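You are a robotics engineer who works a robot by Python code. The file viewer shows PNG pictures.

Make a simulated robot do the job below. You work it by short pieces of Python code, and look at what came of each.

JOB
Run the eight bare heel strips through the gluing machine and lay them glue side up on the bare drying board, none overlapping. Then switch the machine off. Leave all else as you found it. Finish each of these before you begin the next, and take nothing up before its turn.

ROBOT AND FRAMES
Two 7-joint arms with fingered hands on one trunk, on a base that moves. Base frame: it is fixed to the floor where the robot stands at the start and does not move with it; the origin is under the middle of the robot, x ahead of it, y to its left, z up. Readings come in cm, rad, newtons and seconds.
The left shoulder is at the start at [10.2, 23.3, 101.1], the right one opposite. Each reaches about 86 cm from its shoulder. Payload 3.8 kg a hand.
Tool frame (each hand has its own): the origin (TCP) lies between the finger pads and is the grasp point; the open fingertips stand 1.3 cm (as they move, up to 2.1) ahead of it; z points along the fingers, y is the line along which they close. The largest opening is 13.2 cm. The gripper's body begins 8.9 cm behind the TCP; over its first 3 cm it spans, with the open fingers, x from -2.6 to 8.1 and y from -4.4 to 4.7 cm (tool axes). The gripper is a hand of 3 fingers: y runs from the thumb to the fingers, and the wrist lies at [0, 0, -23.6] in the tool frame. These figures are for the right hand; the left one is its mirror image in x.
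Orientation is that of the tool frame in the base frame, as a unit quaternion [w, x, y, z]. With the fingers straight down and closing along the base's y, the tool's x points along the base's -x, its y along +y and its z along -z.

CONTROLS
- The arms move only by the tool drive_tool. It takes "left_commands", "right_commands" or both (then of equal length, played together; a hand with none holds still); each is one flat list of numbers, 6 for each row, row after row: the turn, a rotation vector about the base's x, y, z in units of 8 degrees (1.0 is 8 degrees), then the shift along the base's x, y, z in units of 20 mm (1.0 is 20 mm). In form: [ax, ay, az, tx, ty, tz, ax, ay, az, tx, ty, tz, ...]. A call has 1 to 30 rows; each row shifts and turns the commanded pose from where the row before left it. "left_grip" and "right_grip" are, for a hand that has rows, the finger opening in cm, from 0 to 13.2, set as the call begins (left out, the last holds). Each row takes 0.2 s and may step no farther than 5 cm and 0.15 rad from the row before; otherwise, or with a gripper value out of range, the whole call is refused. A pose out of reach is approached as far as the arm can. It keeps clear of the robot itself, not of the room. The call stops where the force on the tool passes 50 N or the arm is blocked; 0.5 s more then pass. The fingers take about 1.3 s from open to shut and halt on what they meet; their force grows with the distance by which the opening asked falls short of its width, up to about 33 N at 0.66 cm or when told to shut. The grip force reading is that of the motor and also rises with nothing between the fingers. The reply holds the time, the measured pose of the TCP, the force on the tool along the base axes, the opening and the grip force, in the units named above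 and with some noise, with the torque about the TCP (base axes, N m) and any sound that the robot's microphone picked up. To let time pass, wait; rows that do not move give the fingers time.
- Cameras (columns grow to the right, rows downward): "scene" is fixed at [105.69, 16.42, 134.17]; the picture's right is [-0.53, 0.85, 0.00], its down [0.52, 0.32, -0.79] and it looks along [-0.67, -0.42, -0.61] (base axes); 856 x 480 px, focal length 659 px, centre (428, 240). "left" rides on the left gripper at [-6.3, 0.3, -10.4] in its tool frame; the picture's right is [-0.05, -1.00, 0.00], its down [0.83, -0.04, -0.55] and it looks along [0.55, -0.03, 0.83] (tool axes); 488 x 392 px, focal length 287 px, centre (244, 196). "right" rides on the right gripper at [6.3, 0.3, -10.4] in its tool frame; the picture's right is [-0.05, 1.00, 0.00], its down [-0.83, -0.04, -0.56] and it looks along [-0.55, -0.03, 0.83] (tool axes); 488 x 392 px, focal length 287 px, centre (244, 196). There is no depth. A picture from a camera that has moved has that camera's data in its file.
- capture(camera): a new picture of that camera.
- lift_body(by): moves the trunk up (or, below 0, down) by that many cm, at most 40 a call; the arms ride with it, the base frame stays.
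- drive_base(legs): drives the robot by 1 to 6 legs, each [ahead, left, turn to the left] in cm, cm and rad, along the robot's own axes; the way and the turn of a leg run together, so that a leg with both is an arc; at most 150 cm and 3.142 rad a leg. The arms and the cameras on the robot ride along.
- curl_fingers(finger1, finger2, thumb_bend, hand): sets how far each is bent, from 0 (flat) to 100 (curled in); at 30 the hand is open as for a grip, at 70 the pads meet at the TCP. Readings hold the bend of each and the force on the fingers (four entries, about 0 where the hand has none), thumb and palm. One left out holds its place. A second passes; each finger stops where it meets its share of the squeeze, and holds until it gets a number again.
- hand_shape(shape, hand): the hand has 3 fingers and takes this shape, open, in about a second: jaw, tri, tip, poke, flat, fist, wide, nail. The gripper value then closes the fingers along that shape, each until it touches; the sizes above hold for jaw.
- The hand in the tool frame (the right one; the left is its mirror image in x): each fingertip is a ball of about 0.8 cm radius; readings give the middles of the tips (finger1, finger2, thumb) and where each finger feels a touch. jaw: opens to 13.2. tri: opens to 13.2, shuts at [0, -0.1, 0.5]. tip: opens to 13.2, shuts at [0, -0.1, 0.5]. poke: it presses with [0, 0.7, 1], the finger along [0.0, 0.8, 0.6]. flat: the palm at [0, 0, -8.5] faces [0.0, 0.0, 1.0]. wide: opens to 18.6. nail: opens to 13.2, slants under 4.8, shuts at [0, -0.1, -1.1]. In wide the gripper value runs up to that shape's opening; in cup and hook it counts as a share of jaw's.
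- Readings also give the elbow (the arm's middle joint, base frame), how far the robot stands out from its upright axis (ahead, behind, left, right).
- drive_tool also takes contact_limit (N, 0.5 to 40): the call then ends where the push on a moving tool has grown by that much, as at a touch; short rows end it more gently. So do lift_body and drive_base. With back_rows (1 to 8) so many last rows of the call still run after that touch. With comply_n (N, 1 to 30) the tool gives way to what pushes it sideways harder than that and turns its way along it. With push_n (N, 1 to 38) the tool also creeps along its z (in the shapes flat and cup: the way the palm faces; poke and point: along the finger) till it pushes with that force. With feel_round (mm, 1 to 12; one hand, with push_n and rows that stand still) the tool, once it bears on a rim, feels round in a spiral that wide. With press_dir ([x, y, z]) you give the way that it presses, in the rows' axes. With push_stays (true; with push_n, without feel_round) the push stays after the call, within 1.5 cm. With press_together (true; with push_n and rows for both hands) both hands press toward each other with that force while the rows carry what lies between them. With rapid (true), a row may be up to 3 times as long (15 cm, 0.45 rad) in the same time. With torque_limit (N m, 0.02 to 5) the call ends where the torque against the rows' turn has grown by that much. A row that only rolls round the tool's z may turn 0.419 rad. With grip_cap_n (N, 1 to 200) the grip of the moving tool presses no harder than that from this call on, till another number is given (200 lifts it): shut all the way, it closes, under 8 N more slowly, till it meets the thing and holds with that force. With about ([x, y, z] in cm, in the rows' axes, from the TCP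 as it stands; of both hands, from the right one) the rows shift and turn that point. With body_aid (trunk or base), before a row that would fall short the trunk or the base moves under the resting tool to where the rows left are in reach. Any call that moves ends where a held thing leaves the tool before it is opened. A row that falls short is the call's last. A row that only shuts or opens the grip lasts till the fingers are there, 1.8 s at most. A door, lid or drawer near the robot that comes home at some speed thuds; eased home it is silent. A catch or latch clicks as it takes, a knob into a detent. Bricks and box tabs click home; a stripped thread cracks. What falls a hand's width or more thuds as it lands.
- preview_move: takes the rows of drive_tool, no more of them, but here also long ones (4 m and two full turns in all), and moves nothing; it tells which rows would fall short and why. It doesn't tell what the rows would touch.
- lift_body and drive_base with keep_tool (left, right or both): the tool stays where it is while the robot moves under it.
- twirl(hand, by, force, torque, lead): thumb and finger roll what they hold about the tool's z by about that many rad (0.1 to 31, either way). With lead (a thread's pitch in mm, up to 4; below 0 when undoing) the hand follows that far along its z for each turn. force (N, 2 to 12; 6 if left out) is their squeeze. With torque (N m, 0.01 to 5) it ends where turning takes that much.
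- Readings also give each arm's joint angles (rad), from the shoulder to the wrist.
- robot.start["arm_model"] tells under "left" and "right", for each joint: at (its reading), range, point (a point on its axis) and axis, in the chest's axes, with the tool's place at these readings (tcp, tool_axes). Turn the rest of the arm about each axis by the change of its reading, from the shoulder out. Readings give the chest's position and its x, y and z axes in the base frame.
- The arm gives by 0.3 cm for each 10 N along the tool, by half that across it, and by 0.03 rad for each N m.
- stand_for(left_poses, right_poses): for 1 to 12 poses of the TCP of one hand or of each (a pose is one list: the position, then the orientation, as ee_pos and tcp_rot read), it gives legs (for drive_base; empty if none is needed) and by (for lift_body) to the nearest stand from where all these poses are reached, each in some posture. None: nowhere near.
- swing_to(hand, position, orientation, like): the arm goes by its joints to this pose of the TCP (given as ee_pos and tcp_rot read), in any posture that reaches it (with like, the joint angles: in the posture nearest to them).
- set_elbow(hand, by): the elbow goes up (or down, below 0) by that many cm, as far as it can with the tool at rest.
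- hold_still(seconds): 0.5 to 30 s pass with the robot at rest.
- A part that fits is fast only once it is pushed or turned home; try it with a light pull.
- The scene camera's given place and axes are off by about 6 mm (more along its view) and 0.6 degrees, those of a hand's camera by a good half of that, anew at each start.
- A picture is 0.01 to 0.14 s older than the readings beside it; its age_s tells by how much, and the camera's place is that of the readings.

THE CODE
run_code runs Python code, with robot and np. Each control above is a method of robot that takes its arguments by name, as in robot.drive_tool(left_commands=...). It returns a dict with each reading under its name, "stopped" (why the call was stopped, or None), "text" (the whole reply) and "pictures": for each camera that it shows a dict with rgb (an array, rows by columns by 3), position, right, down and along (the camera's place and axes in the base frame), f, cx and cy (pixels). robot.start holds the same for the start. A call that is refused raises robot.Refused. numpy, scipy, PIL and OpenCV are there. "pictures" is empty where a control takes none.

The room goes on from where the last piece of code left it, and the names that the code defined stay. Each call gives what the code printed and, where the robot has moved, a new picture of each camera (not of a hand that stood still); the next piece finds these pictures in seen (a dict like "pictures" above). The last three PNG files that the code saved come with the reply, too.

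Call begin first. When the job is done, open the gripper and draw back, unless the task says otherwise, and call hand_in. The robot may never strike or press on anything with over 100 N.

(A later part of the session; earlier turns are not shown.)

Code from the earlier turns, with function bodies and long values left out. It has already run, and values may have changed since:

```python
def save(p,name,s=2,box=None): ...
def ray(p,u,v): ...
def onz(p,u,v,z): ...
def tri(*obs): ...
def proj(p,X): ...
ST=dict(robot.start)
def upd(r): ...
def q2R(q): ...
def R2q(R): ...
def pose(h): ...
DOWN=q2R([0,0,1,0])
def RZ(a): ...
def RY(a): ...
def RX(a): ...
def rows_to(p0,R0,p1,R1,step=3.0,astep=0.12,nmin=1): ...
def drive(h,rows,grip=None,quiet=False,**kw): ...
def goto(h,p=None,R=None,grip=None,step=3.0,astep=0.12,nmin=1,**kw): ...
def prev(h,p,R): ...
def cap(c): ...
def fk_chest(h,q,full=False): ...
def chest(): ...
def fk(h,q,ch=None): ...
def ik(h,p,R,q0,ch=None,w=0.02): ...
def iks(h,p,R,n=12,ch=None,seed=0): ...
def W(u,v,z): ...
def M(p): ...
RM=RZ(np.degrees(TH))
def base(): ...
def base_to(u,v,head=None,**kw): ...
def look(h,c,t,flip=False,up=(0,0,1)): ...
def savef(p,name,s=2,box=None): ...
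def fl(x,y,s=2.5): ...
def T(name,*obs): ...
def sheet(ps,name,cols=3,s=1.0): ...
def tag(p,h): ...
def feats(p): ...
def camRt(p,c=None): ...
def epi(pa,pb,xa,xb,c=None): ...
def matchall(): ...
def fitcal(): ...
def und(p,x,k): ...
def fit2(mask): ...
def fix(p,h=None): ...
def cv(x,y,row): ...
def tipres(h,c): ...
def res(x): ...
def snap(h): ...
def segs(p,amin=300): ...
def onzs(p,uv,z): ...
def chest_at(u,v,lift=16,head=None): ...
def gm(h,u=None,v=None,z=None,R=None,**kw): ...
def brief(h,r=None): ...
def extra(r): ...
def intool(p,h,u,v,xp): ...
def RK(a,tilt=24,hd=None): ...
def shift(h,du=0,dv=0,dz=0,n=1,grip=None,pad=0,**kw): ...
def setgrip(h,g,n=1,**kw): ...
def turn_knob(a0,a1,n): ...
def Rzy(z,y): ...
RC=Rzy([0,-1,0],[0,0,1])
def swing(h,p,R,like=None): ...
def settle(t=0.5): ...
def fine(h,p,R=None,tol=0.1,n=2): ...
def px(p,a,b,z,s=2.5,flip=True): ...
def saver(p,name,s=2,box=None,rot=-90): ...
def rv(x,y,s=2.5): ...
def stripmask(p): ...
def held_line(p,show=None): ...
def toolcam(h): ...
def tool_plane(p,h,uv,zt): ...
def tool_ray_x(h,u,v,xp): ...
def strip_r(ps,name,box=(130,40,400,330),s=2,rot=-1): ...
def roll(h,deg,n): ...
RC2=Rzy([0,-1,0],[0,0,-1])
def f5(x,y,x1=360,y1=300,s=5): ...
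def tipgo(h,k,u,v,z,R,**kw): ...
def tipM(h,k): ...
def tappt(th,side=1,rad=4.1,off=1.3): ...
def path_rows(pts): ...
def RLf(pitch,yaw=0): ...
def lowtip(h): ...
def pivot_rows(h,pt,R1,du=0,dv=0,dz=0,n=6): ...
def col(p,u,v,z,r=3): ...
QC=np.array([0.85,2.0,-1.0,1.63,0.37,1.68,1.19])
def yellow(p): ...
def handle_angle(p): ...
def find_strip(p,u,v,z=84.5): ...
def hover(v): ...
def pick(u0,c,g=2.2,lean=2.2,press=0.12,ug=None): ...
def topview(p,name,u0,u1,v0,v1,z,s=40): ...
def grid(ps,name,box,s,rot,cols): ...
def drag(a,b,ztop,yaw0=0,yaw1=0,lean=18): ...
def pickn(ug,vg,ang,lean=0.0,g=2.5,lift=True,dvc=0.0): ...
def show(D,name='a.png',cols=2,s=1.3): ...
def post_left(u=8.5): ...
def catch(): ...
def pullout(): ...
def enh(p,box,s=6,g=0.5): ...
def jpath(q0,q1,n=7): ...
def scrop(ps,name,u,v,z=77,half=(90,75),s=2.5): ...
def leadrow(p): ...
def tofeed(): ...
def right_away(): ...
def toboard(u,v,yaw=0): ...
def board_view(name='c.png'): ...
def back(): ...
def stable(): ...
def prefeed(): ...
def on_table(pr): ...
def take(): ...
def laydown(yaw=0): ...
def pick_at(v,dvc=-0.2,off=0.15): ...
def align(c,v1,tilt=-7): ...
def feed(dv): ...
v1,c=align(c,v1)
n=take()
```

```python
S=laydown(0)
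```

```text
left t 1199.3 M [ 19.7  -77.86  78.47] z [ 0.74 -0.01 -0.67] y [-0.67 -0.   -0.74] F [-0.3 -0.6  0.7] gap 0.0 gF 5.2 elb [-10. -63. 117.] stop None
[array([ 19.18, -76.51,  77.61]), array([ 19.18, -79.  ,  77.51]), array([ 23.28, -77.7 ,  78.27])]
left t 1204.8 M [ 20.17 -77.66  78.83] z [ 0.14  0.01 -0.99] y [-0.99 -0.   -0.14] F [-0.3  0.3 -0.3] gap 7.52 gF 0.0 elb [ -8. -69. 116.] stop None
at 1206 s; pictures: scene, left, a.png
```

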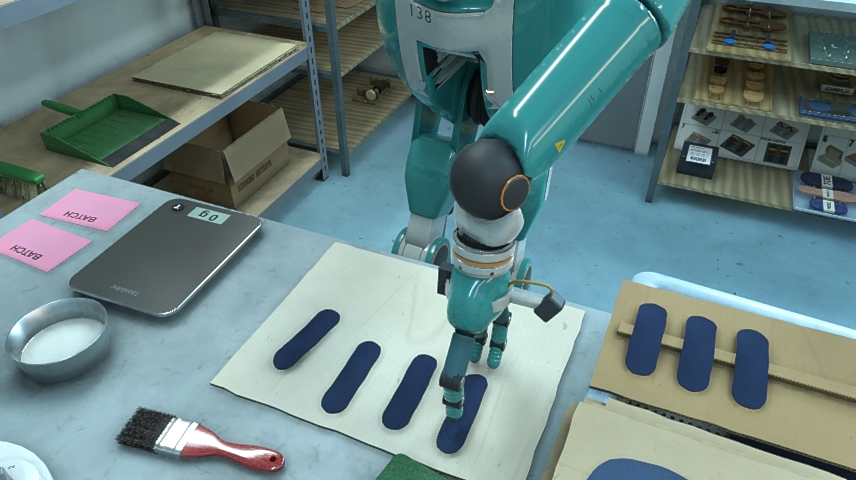

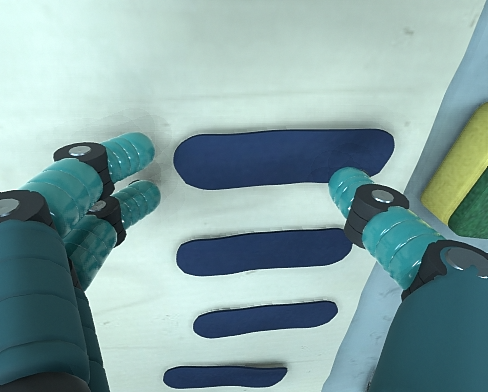

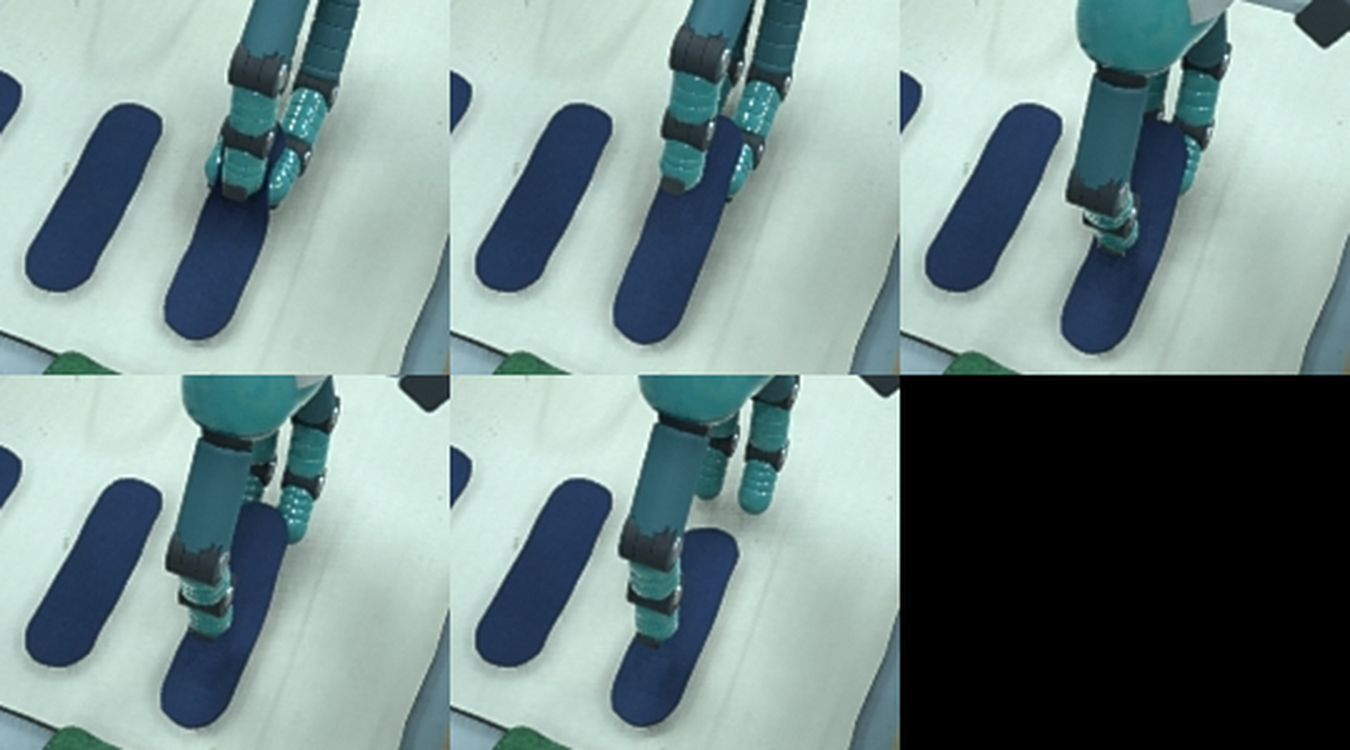

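```python
back()
pick_at(-51.5)
```

```text
left t 1215.2 M [  2.07 -67.99 113.01] z [ 0. -1. -0.] y [-0. -0.  1.] F [-0.4  0.1 -0.1] gap 4.08 gF 0.0 elb [-27. -47. 119.] stop None
   q [1.058, 1.557, -1.028, 1.295, 0.14, 1.566, 1.365]
base [-37.19 -12.34   0.  ] 0.115 stop None t 1223.3
on board: u 15.0..25.8 v -100.1..-96.3
on board: u 17.8..28.7 v -91.8..-88.8
on board: u 17.0..27.9 v -84.9..-81.8
on board: u 17.3..28.2 v -78.6..-75.5
strip u 6.01 16.64 v@8.3 -51.44 ang 0.4 w 2.77 2.89
8.914652636961838 -51.283874396178824 0.4434590325187487
right t 1233.9 M [  8.95 -51.3   85.92] z [ 0.    0.01 -1.  ] y [-0.    1.    0.01] F [ 0.6 -0.2  0.5] gap 3.76 gF 0.1 elb [-15. -62. 125.] stop None
   >> stopped in row 10 (right hand): the force on the tool changed by as much as was asked; the commanded pose now lies on the row's line, as far along as the tool got
right t 1237.6 M [  8.94 -51.29  83.68] z [ 0.    0.01 -1.  ] y [-0.    1.    0.01] F [-0.1 -0.3  0.5] gap 3.78 gF 0.2 elb [-14. -61. 124.] stop stopped in row 10 (right hand): the force on the tool changed by as much as was asked; the commanded pose now lies on the row's line, as far along as the tool got
right t 1238.1 M [  8.94 -51.29  83.68] z [ 0.    0.01 -1.  ] y [-0.    1.    0.01] F [-0.9 -0.1  0.5] gap 3.77 gF 0.0 elb [-14. -61. 124.] stop None
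[0.0, 0.2, 0.1, 0.0, 0.3, 0.0] [array([  7.75, -48.56,  84.76]), array([ 10.12, -48.59,  84.77]), array([  8.99, -54.09,  84.89])]
right t 1239.6 M [  8.76 -51.55  83.59] z [ 0.    0.01 -1.  ] y [-0.    1.    0.01] F [-0.1  0.7  0. ] gap 2.33 gF 1.7 elb [-14. -61. 124.] stop None
[0.1, 0.0, 0.0, 0.0, 0.0, 0.0] [array([  7.53, -49.74,  84.82]), array([  9.93, -49.88,  84.79]), array([  8.85, -53.68,  84.77])]
right t 1241.4 M [  8.91 -51.51  86.65] z [ 0.    0.01 -1.  ] y [-0.    1.    0.01] F [0.  0.3 0.7] gap 1.82 gF 0.6 elb [-15. -62. 125.] stop None
((np.float64(226.2), 304), (np.float64(232.9), 120))
at 1242 s; pictures: scene, right, left, c.png, b.png, a.png
```

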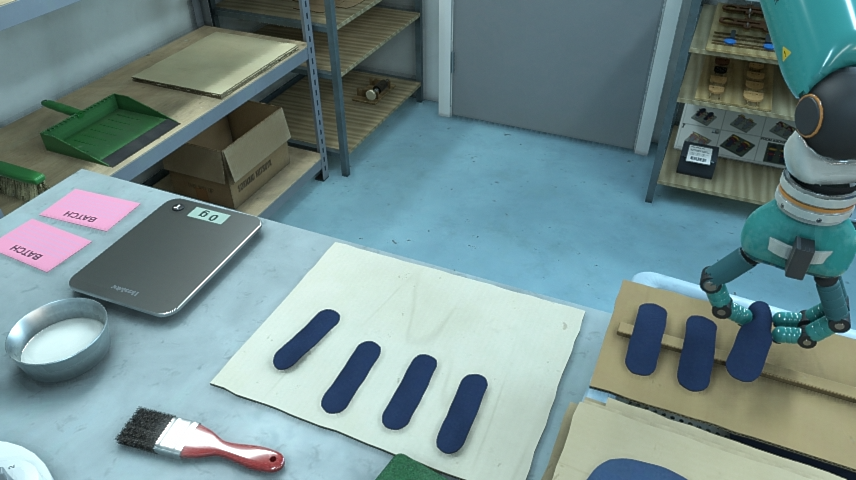

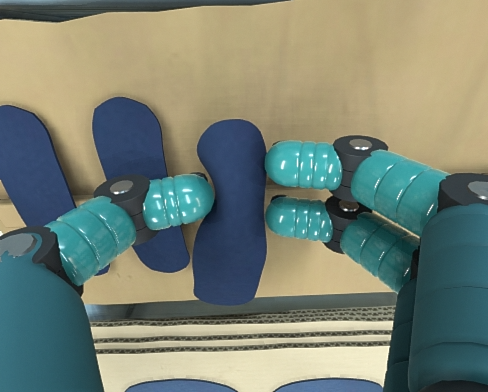

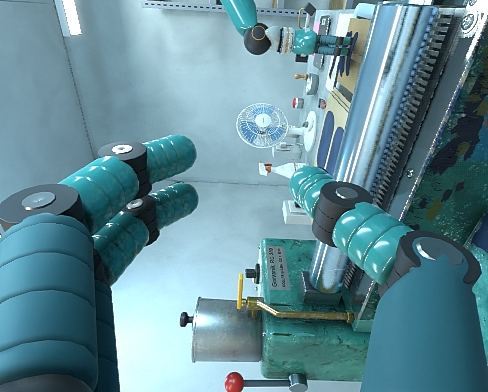

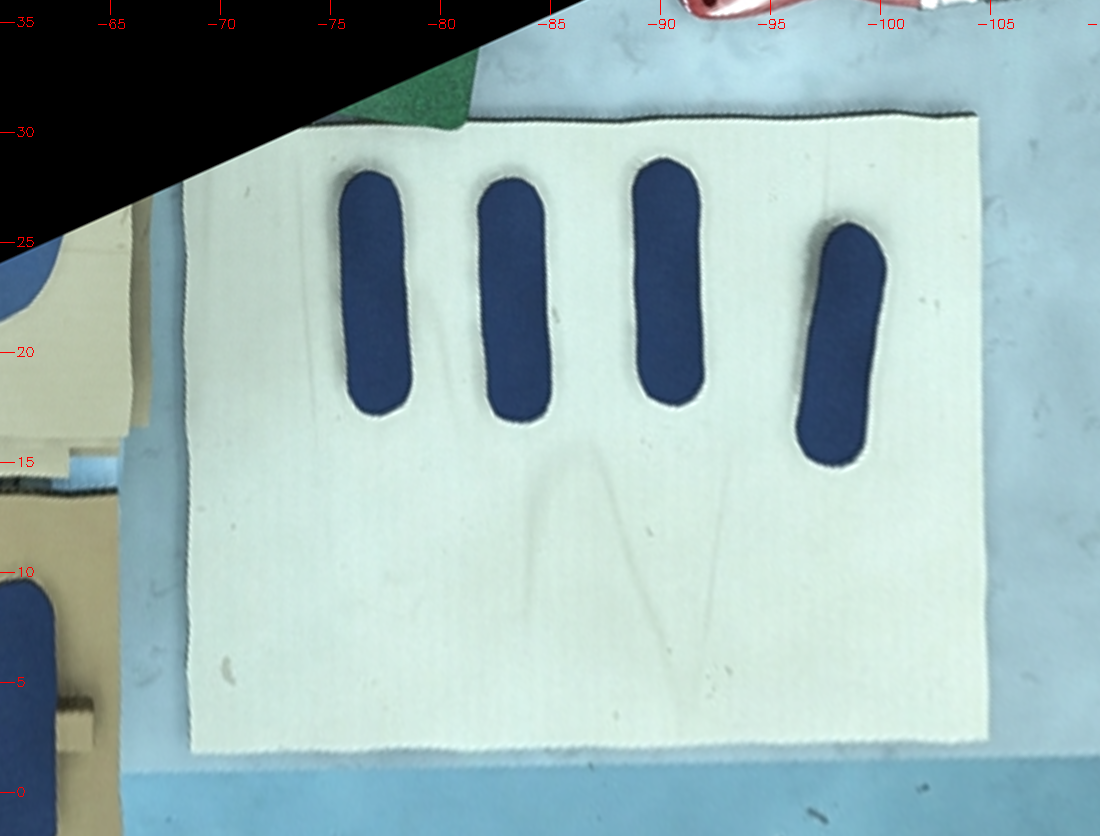

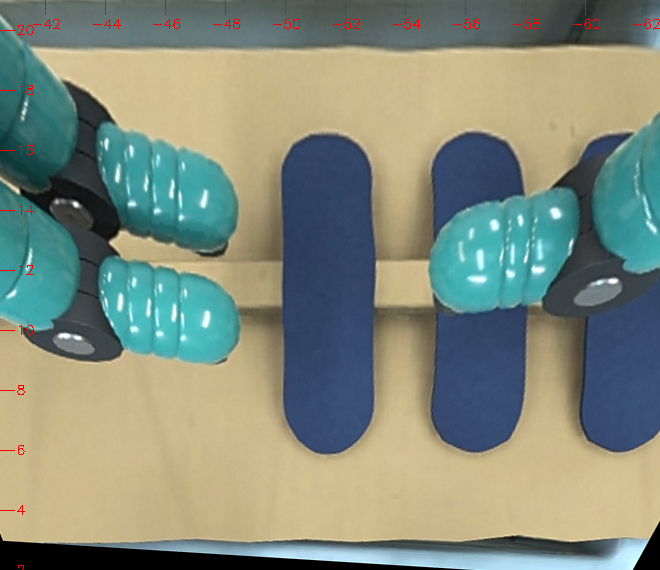

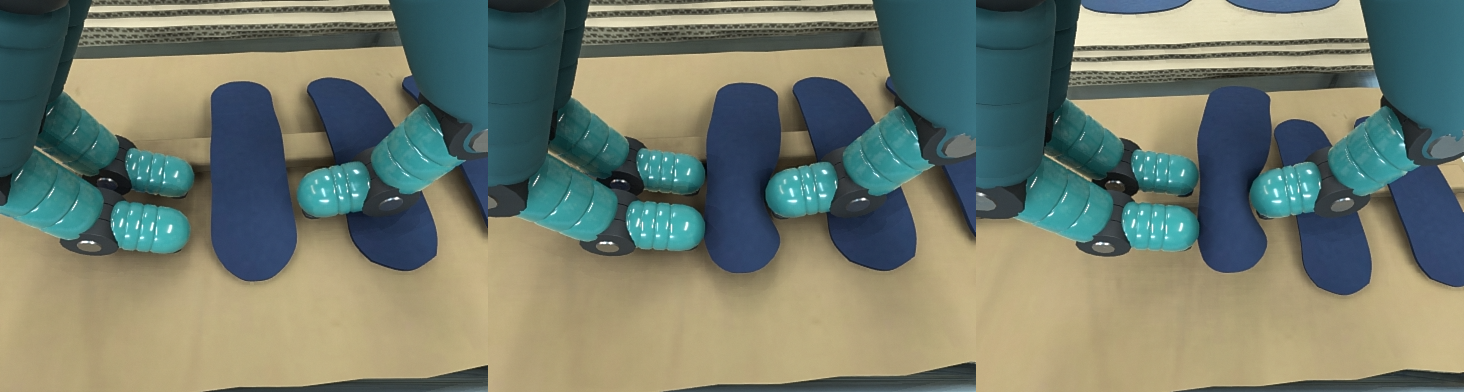

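```python
assert stable()
v1,c=prefeed()
v1,c=align(c,v1,tilt=-8)
```

```text
lead ((np.float64(226.5), 305), (np.float64(233.0), 120)) ((np.float64(226.5), 304), (np.float64(233.1), 120)) 1.82
((np.float64(223.2), 318), (np.float64(257.7), 100))
left t 1257.5 M [ 8.3  10.83 98.68] z [ 0.01 -1.    0.  ] y [-0.  0.  1.] F [-0.9 -0.2 -0.6] gap 4.08 gF 0.1 elb [-18.  40. 111.] stop None
right t 1261.3 M [  8.2  -11.21  97.36] z [-0.   -0.09 -1.  ] y [-1.    0.01  0.  ] F [0.2 0.3 0.1] gap 1.82 gF 0.8 elb [ -3. -36. 128.] stop None
((np.float64(223.3), 318), (np.float64(262.2), 85))
nose v -3.02 u [8.95 8.99 9.06 9.13 9.19 9.23 9.29 9.4 ] w [3.11 3.26 3.37 3.38 3.3  3.26 3.24 3.32] skew 7.1 u at catch 9.19
right t 1262.8 M [  8.14 -11.22  97.3 ] z [ 0.01 -0.14 -0.99] y [-1.   -0.1   0.01] F [-0.1 -0.2  0.2] gap 1.82 gF 1.2 elb [ -2. -35. 129.] stop None
nose v -3.17 u [8.55 8.54 8.55 8.61 8.6  8.62 8.63 8.64] w [3.03 3.18 3.27 3.29 3.24 3.24 3.15 3.16] skew 1.8 u at catch 8.6
at 1263 s; pictures: scene, right, left, a.png, c.png
```

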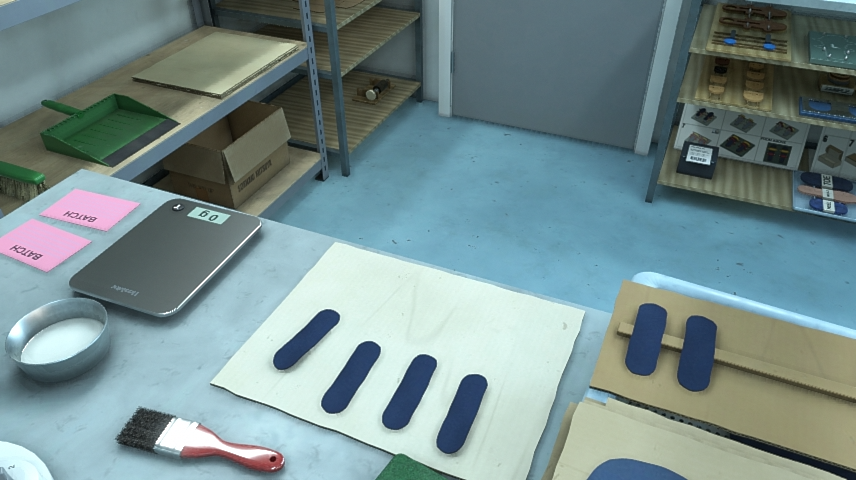

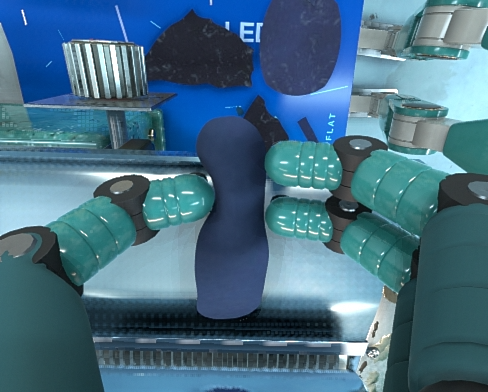

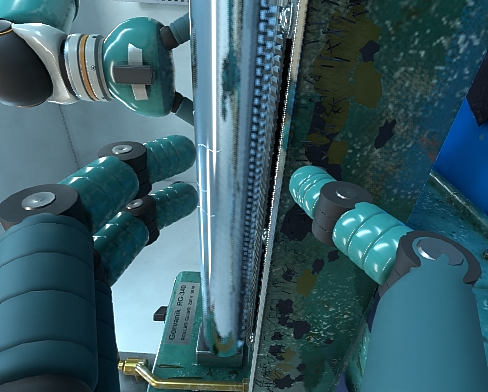

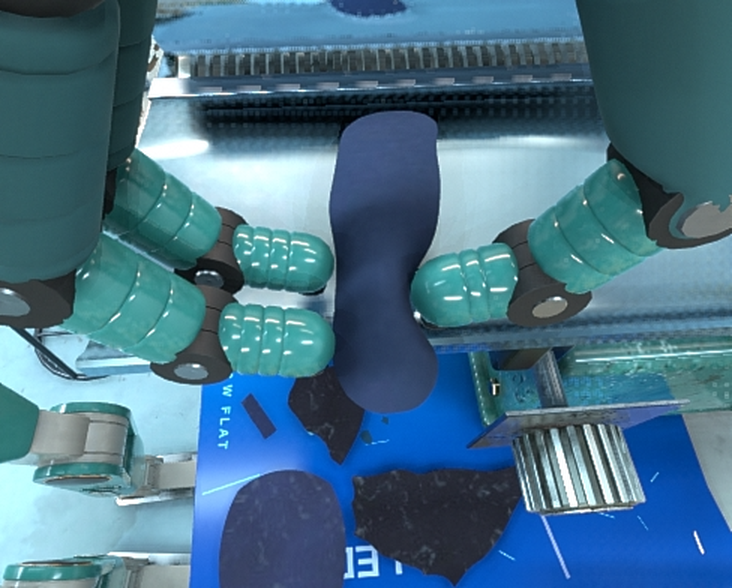

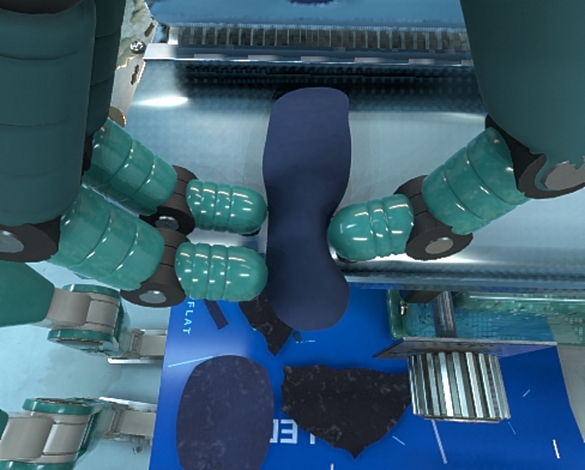

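```python
fine('left',W(8.55,10.85,98.65),RC)
feed(min(1.9-v1,-6.0-M(pose('right')[0])[1]))
```

```text
left t 1267.9 M [ 8.6  10.96 98.6 ] z [-0. -1.  0.] y [-0.  0.  1.] F [ 0.7  0.2 -0.1] gap 4.08 gF 0.1 elb [-18.  40. 111.] stop None
right t 1269.4 M [ 8.25 -6.21 97.4 ] z [ 0.   -0.14 -0.99] y [-1.   -0.1   0.01] F [-0.7 -0.4  0.5] gap 1.82 gF 0.0 elb [ -3. -30. 128.] stop None
at 1272 s; pictures: scene, right, left, a.png, b.png
```

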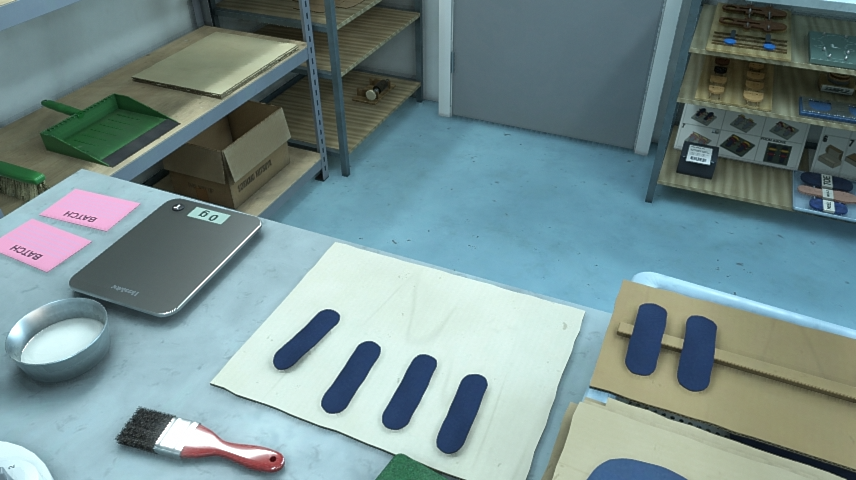

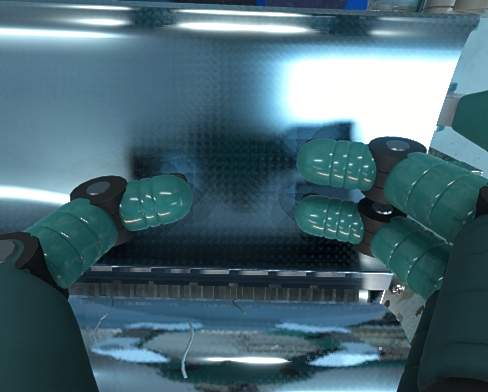

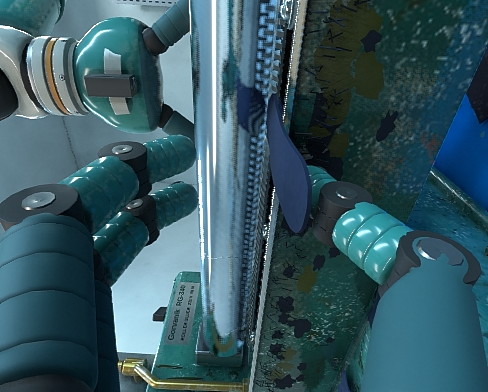

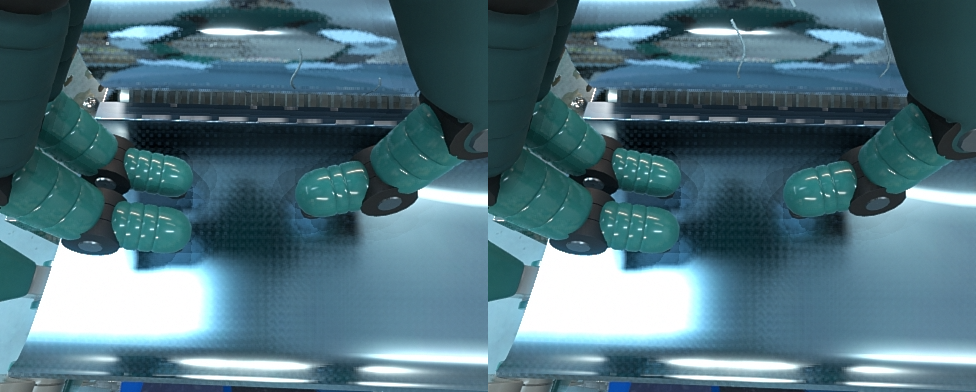

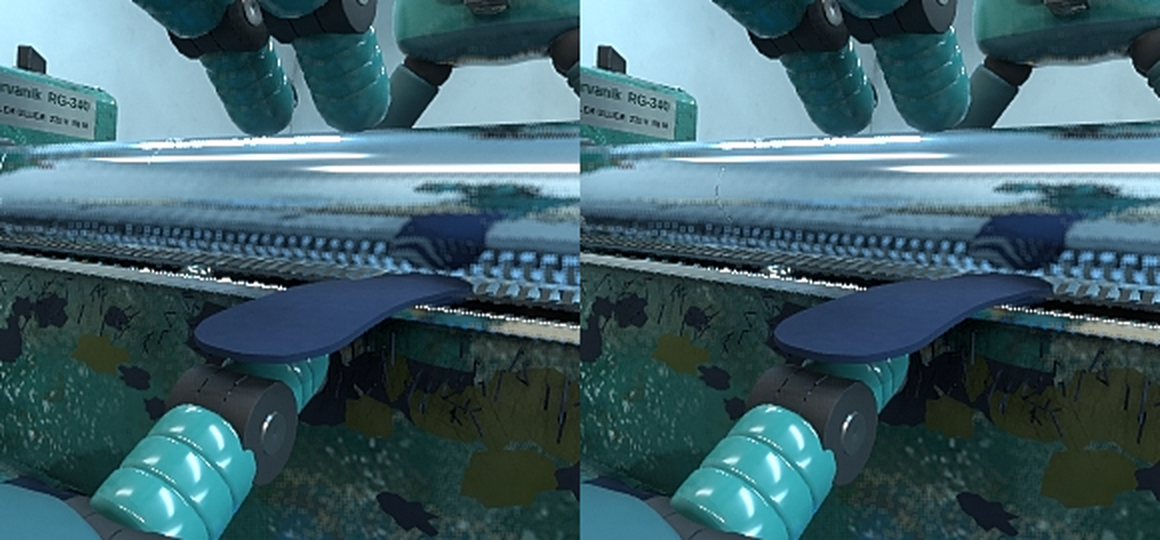

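```python
BO=-9
def toboard(u,v,yaw=0):
    base_to(-43+BO,-100)
    gm('left',4+BO,-72,110,RC2,quiet=True)
    gm('left',u+0.6,v,88,RLf(42,yaw));print(ST['left_joint angles'])
    gm('left',u+0.6,v,82.5,RLf(42,yaw),quiet=True);settle()
    sc=cap('scene');p=snap('left')
    scrop([sc],'a.png',u,v,s=3);saver(p,'b.png',1.5,rot=90)
    return sc,p
def back():
    shift('left',dz=7,n=3,quiet=True)
    gm('left',14+BO,-88,102,RLf(50,-30),grip=4.0,quiet=True)
    q1,e=ik('left',W(2+BO,-68,113),RC,QC)
    swing('left',W(2+BO,-68,113),RC,q1)
    base_to(-37,-13)
    board_view()
n=take()
assert n>300
sc,p=toboard(6.8,-93.6,0)
```

```text
left t 1278.3 M [ 8.66 11.01 97.38] z [-0. -1.  0.] y [-0.  0.  1.] F [0.  0.8 0.1] gap 0.0 gF 4.8 elb [-18.  40. 111.] stop None
[0.1, 0.0, 0.0, 0.0, 0.0, 0.0]
right t 1284.7 M [ -3.98 -33.93 114.11] z [-0.    0.01 -1.  ] y [0.   1.   0.01] F [-0.3  0.1 -0.3] gap 3.67 gF 0.0 elb [-21. -59. 137.] stop None
left t 1292.7 M [  8.08  14.03 112.09] z [ 0. -1.  0.] y [ 0. -0. -1.] F [-0.2 -0.3 -0.7] gap 0.0 gF 4.6 elb [-22.  41. 110.] stop None
[0.637, 1.319, -0.295, 1.511, -0.237, 1.356, -1.478]
strip px 737
base [ -51.11 -101.14    0.  ] 0.135 stop None t 1301.6
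left t 1306.2 M [  7.25 -93.68  87.96] z [ 0.74  0.   -0.67] y [-0.67 -0.   -0.74] F [ 0.5 -0.1 -0.7] gap 0.0 gF 5.5 elb [-16. -72. 124.] stop None
[1.937, 0.654, -2.061, 1.817, 0.618, -1.025, -1.016]
at 1308 s; pictures: scene, right, left, c.png, a.png, b.png
```

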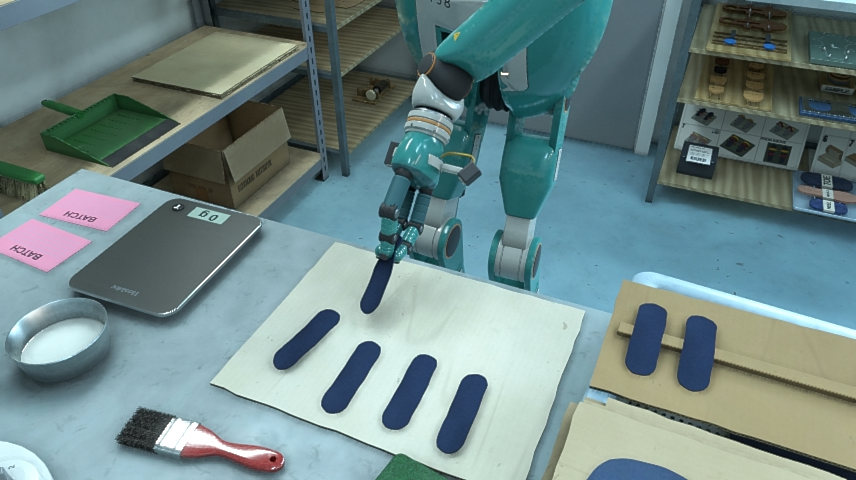

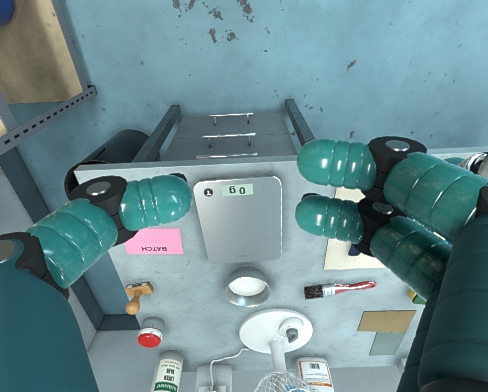

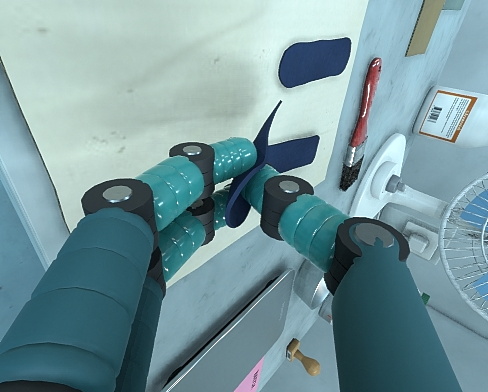

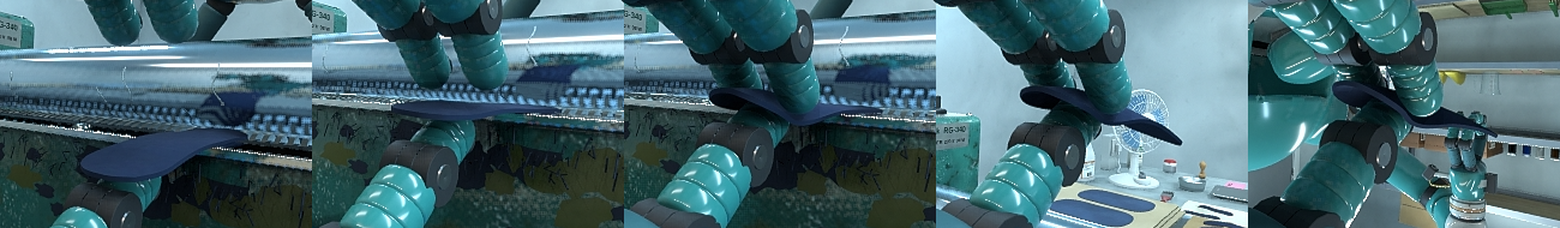

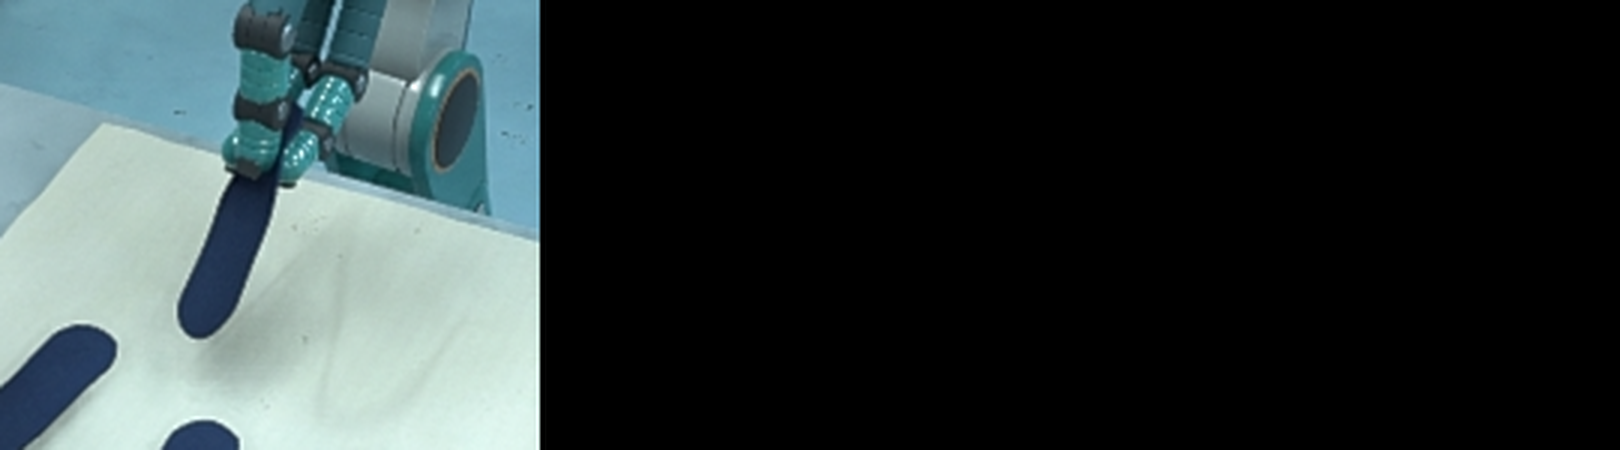

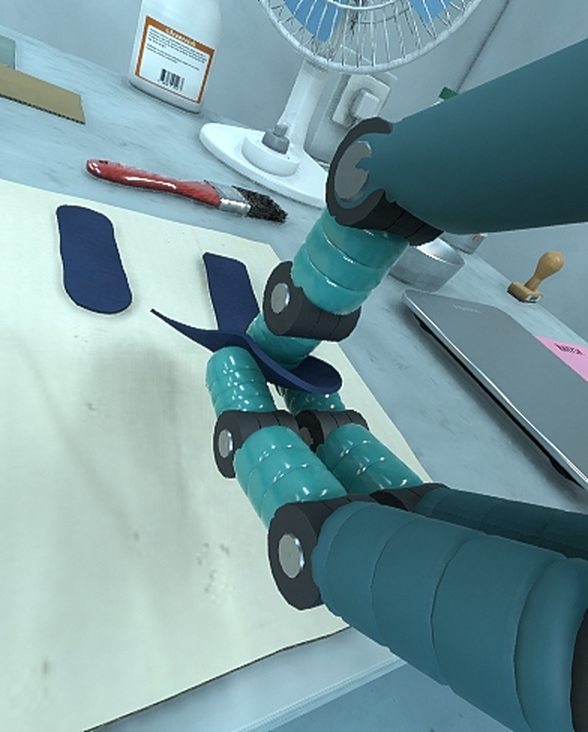

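```python
S=laydown(0)
```

```text
left t 1312.8 M [  6.59 -93.48  78.34] z [ 0.74 -0.   -0.67] y [-0.67 -0.   -0.74] F [ 0.5 -0.3  0.1] gap 0.0 gF 4.8 elb [-15. -74. 116.] stop None
[array([  6.27, -92.32,  77.51]), array([  6.26, -94.71,  77.54]), array([ 10.42, -93.56,  78.26])]
left t 1318.0 M [  7.1  -93.61  78.82] z [ 0.14 -0.   -0.99] y [-0.99  0.   -0.14] F [-0.8 -1.  -0.5] gap 7.42 gF 0.0 elb [-15. -75. 117.] stop None
at 1319 s; pictures: scene, left, a.png
```

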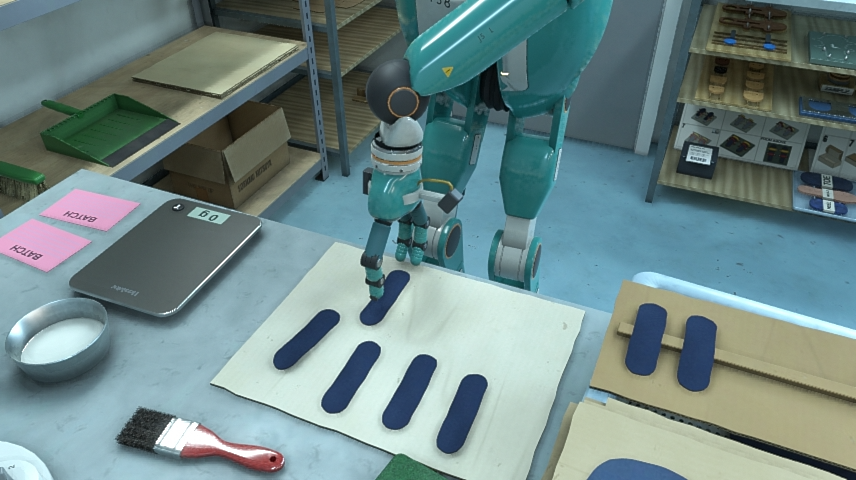

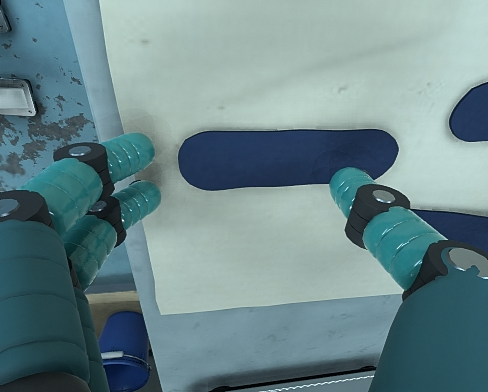

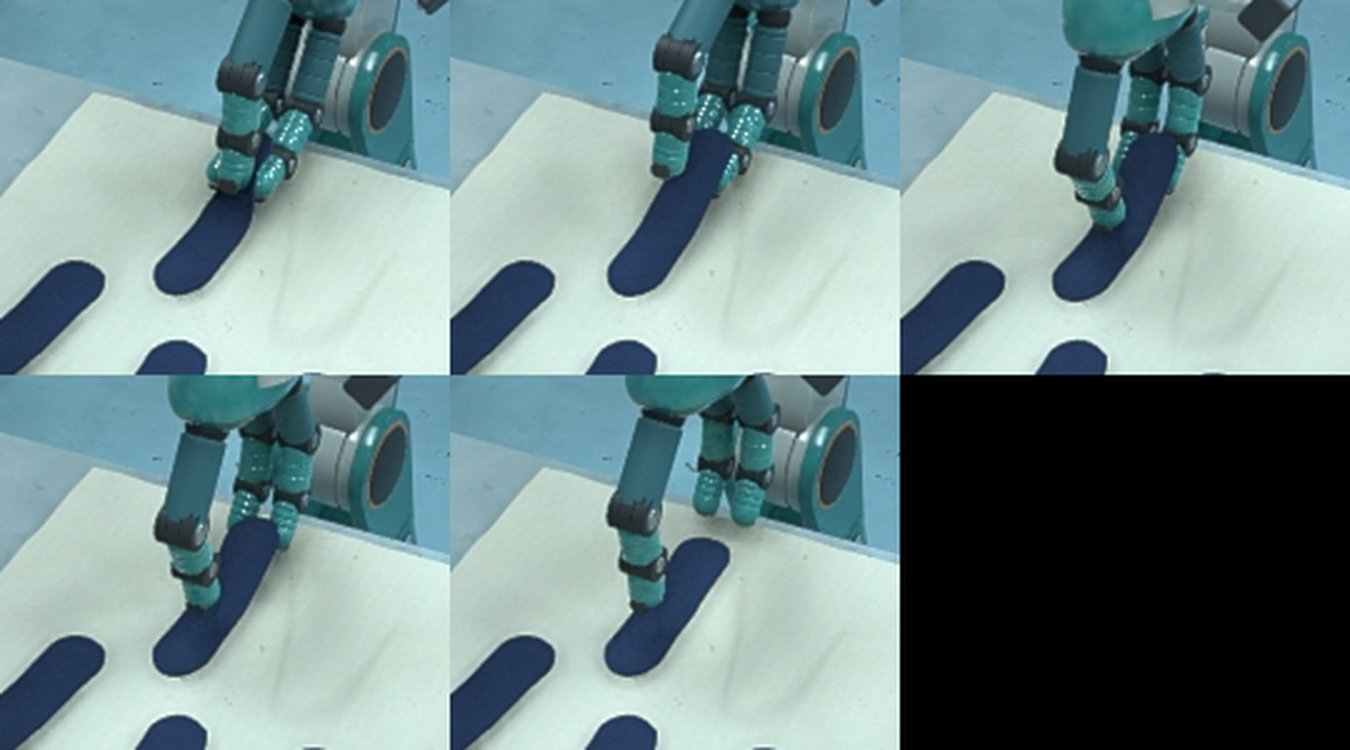

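```python
back()
pick_at(-56.4)
```

```text
left t 1328.8 M [ -6.88 -67.94 113.05] z [ 0. -1. -0.] y [ 0. -0.  1.] F [0.  0.1 0.3] gap 4.06 gF 0.1 elb [-36. -47. 119.] stop None
   q [1.028, 1.573, -1.014, 1.328, 0.143, 1.56, 1.356]
base [-38.29 -12.08   0.  ] 0.145 stop None t 1337.1
on board: u 4.5..15.3 v -94.4..-91.5
on board: u 15.0..25.8 v -100.1..-96.3
on board: u 17.7..28.7 v -91.8..-88.8
on board: u 17.0..27.8 v -84.9..-81.8
on board: u 17.3..28.2 v -78.6..-75.5
strip u 6.02 16.63 v@8.3 -56.49 ang 0.2 w 2.75 2.89
8.92312491758154 -56.34047531118665 0.20081342337793237
right t 1346.7 M [  8.82 -56.38  85.78] z [-0.    0.01 -1.  ] y [-0.    1.    0.01] F [0.2 0.1 0.5] gap 3.8 gF 0.0 elb [-16. -62. 125.] stop None
   >> stopped in row 10 (right hand): the force on the tool changed by as much as was asked; the commanded pose now lies on the row's line, as far along as the tool got
right t 1350.4 M [  8.86 -56.21  83.59] z [-0.    0.01 -1.  ] y [-0.    1.    0.01] F [-0.9  1.3  0.5] gap 3.83 gF 0.0 elb [-15. -62. 124.] stop stopped in row 10 (right hand): the force on the tool changed by as much as was asked; the commanded pose now lies on the row's line, as far along as the tool got
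right t 1351.0 M [  8.86 -56.22  83.59] z [-0.    0.01 -1.  ] y [-0.    1.    0.01] F [-0.2 -0.2  0.2] gap 3.83 gF 0.0 elb [-15. -62. 124.] stop None
[0.2, 0.3, 0.0, 0.0, 0.0, 0.0] [array([  7.64, -53.55,  84.67]), array([ 10.03, -53.57,  84.78]), array([  8.85, -59.03,  84.73])]
right t 1352.5 M [  8.79 -56.3   83.65] z [-0.    0.01 -1.  ] y [-0.    1.    0.01] F [ 0.8 -0.3 -0.4] gap 2.46 gF 3.0 elb [-15. -62. 124.] stop None
[0.0, 0.0, 0.0, 0.0, 0.0, 0.1] [array([  7.56, -54.51,  84.84]), array([  9.95, -54.5 ,  84.85]), array([  8.78, -58.58,  84.93])]
right t 1354.2 M [  8.76 -56.44  86.64] z [-0.    0.01 -1.  ] y [-0.    1.    0.01] F [-0.5 -0.3 -0.8] gap 1.85 gF 1.1 elb [-16. -62. 126.] stop None
((np.float64(230.6), 302), (np.float64(232.5), 124))
at 1355 s; pictures: scene, right, left, c.png, b.png, a.png
```

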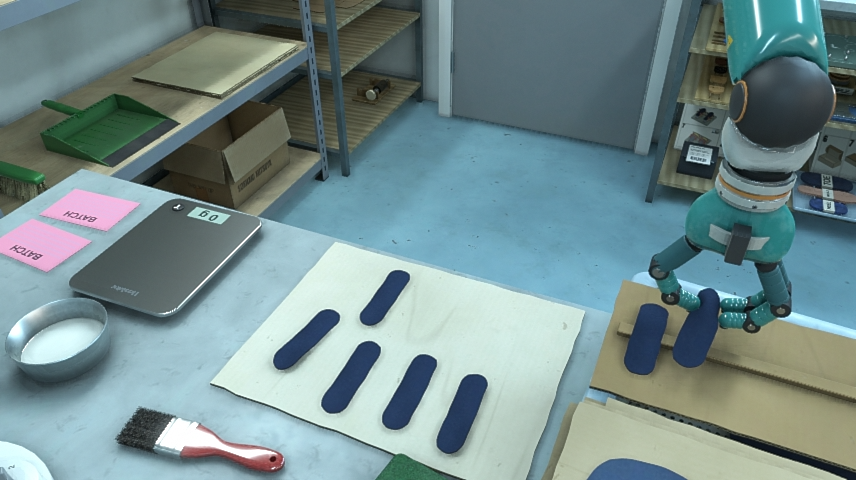

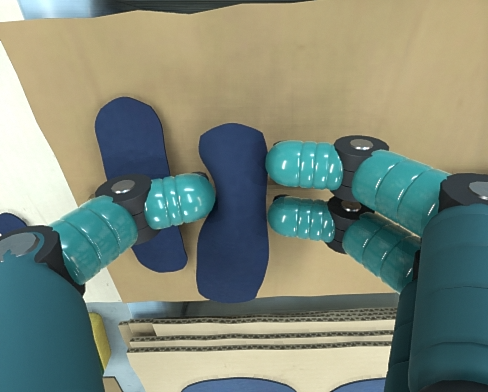

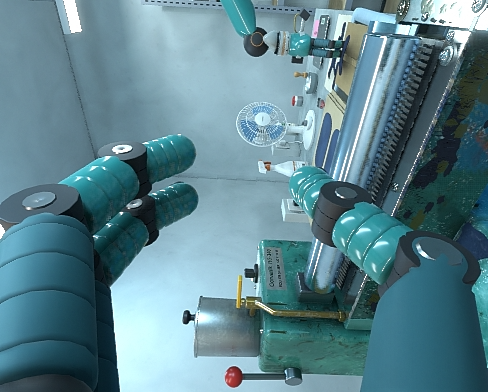

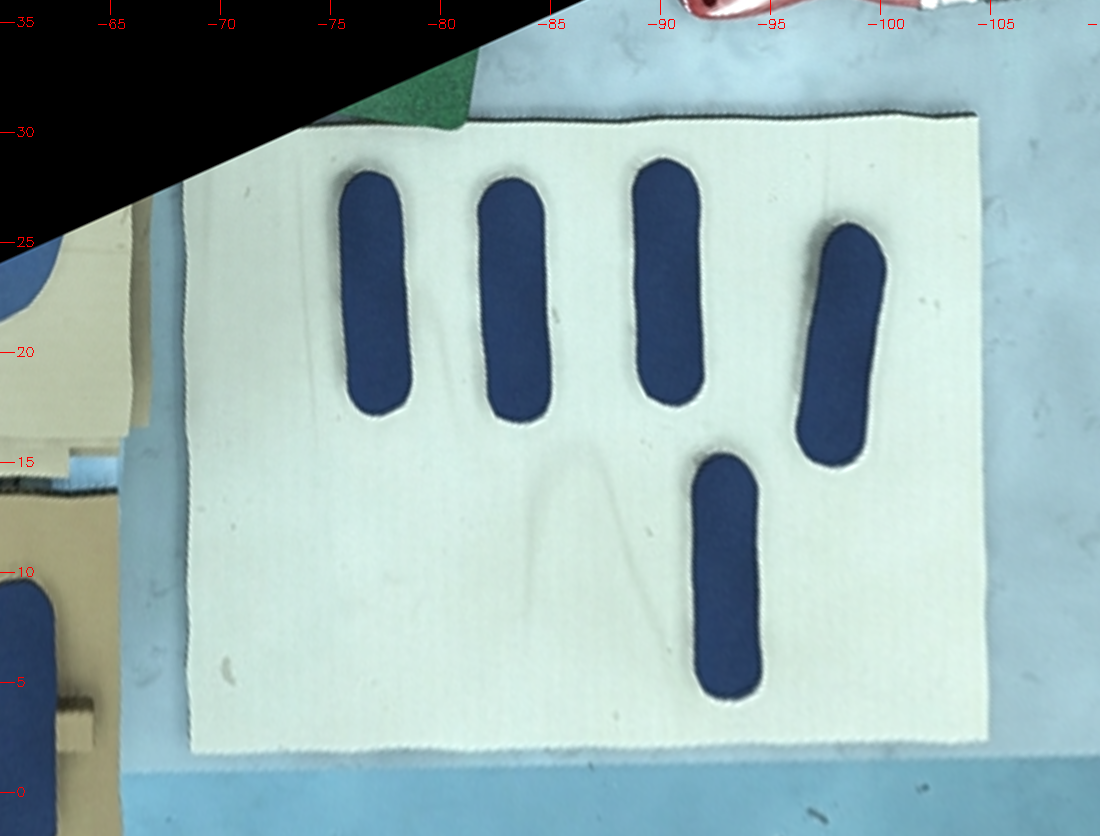

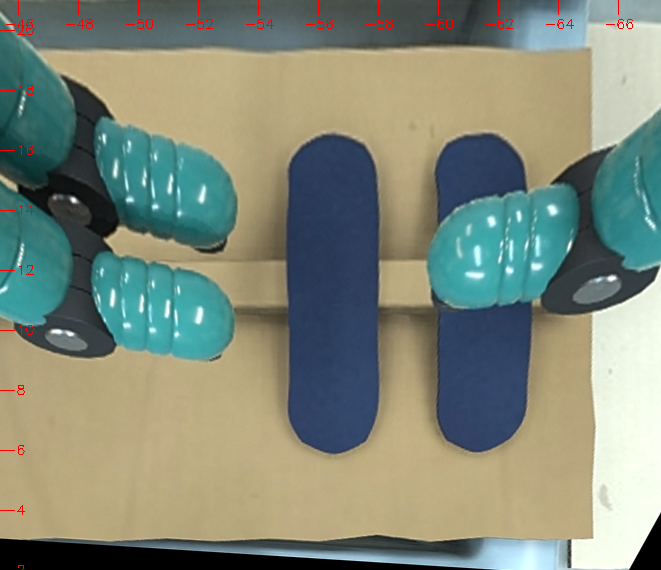

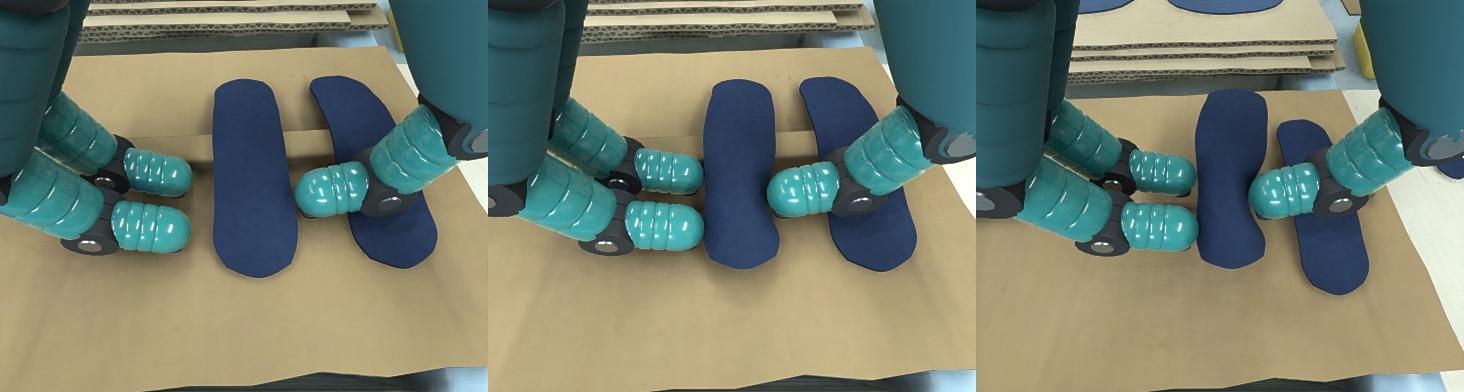

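```python
assert stable()
v1,c=prefeed()
v1,c=align(c,v1,tilt=-8)
```

```text
lead ((np.float64(230.7), 302), (np.float64(232.4), 124)) ((np.float64(230.0), 301), (np.float64(232.5), 124)) 1.85
((np.float64(227.4), 316), (np.float64(260.1), 100))
left t 1368.1 M [ 8.49 10.87 98.64] z [-0.01 -1.   -0.  ] y [ 0. -0.  1.] F [0.  0.3 0.1] gap 4.06 gF 0.1 elb [-18.  39. 110.] stop None
right t 1371.7 M [  8.07 -11.24  97.34] z [-0.   -0.09 -1.  ] y [-1.  0.  0.] F [ 0.7 -0.7 -0.3] gap 1.86 gF 0.3 elb [ -2. -36. 128.] stop None
((np.float64(226.9), 317), (np.float64(259.6), 86))
nose v -3.15 u [8.78 8.82 8.83 8.89 8.96 9.02 9.11 9.17] w [3.04 3.19 3.29 3.31 3.32 3.33 3.29 3.29] skew 6.4 u at catch 8.98
right t 1373.1 M [  8.   -11.21  97.36] z [ 0.   -0.13 -0.99] y [-1.   -0.09  0.01] F [-0.2 -0.7 -0.5] gap 1.86 gF 0.4 elb [ -2. -35. 128.] stop None
nose v -3.12 u [8.34 8.3  8.29 8.29 8.29 8.31 8.37 8.38] w [3.01 3.2  3.26 3.3  3.23 3.23 3.23 3.23] skew 1.0 u at catch 8.33
at 1373 s; pictures: scene, right, left, a.png, c.png
```

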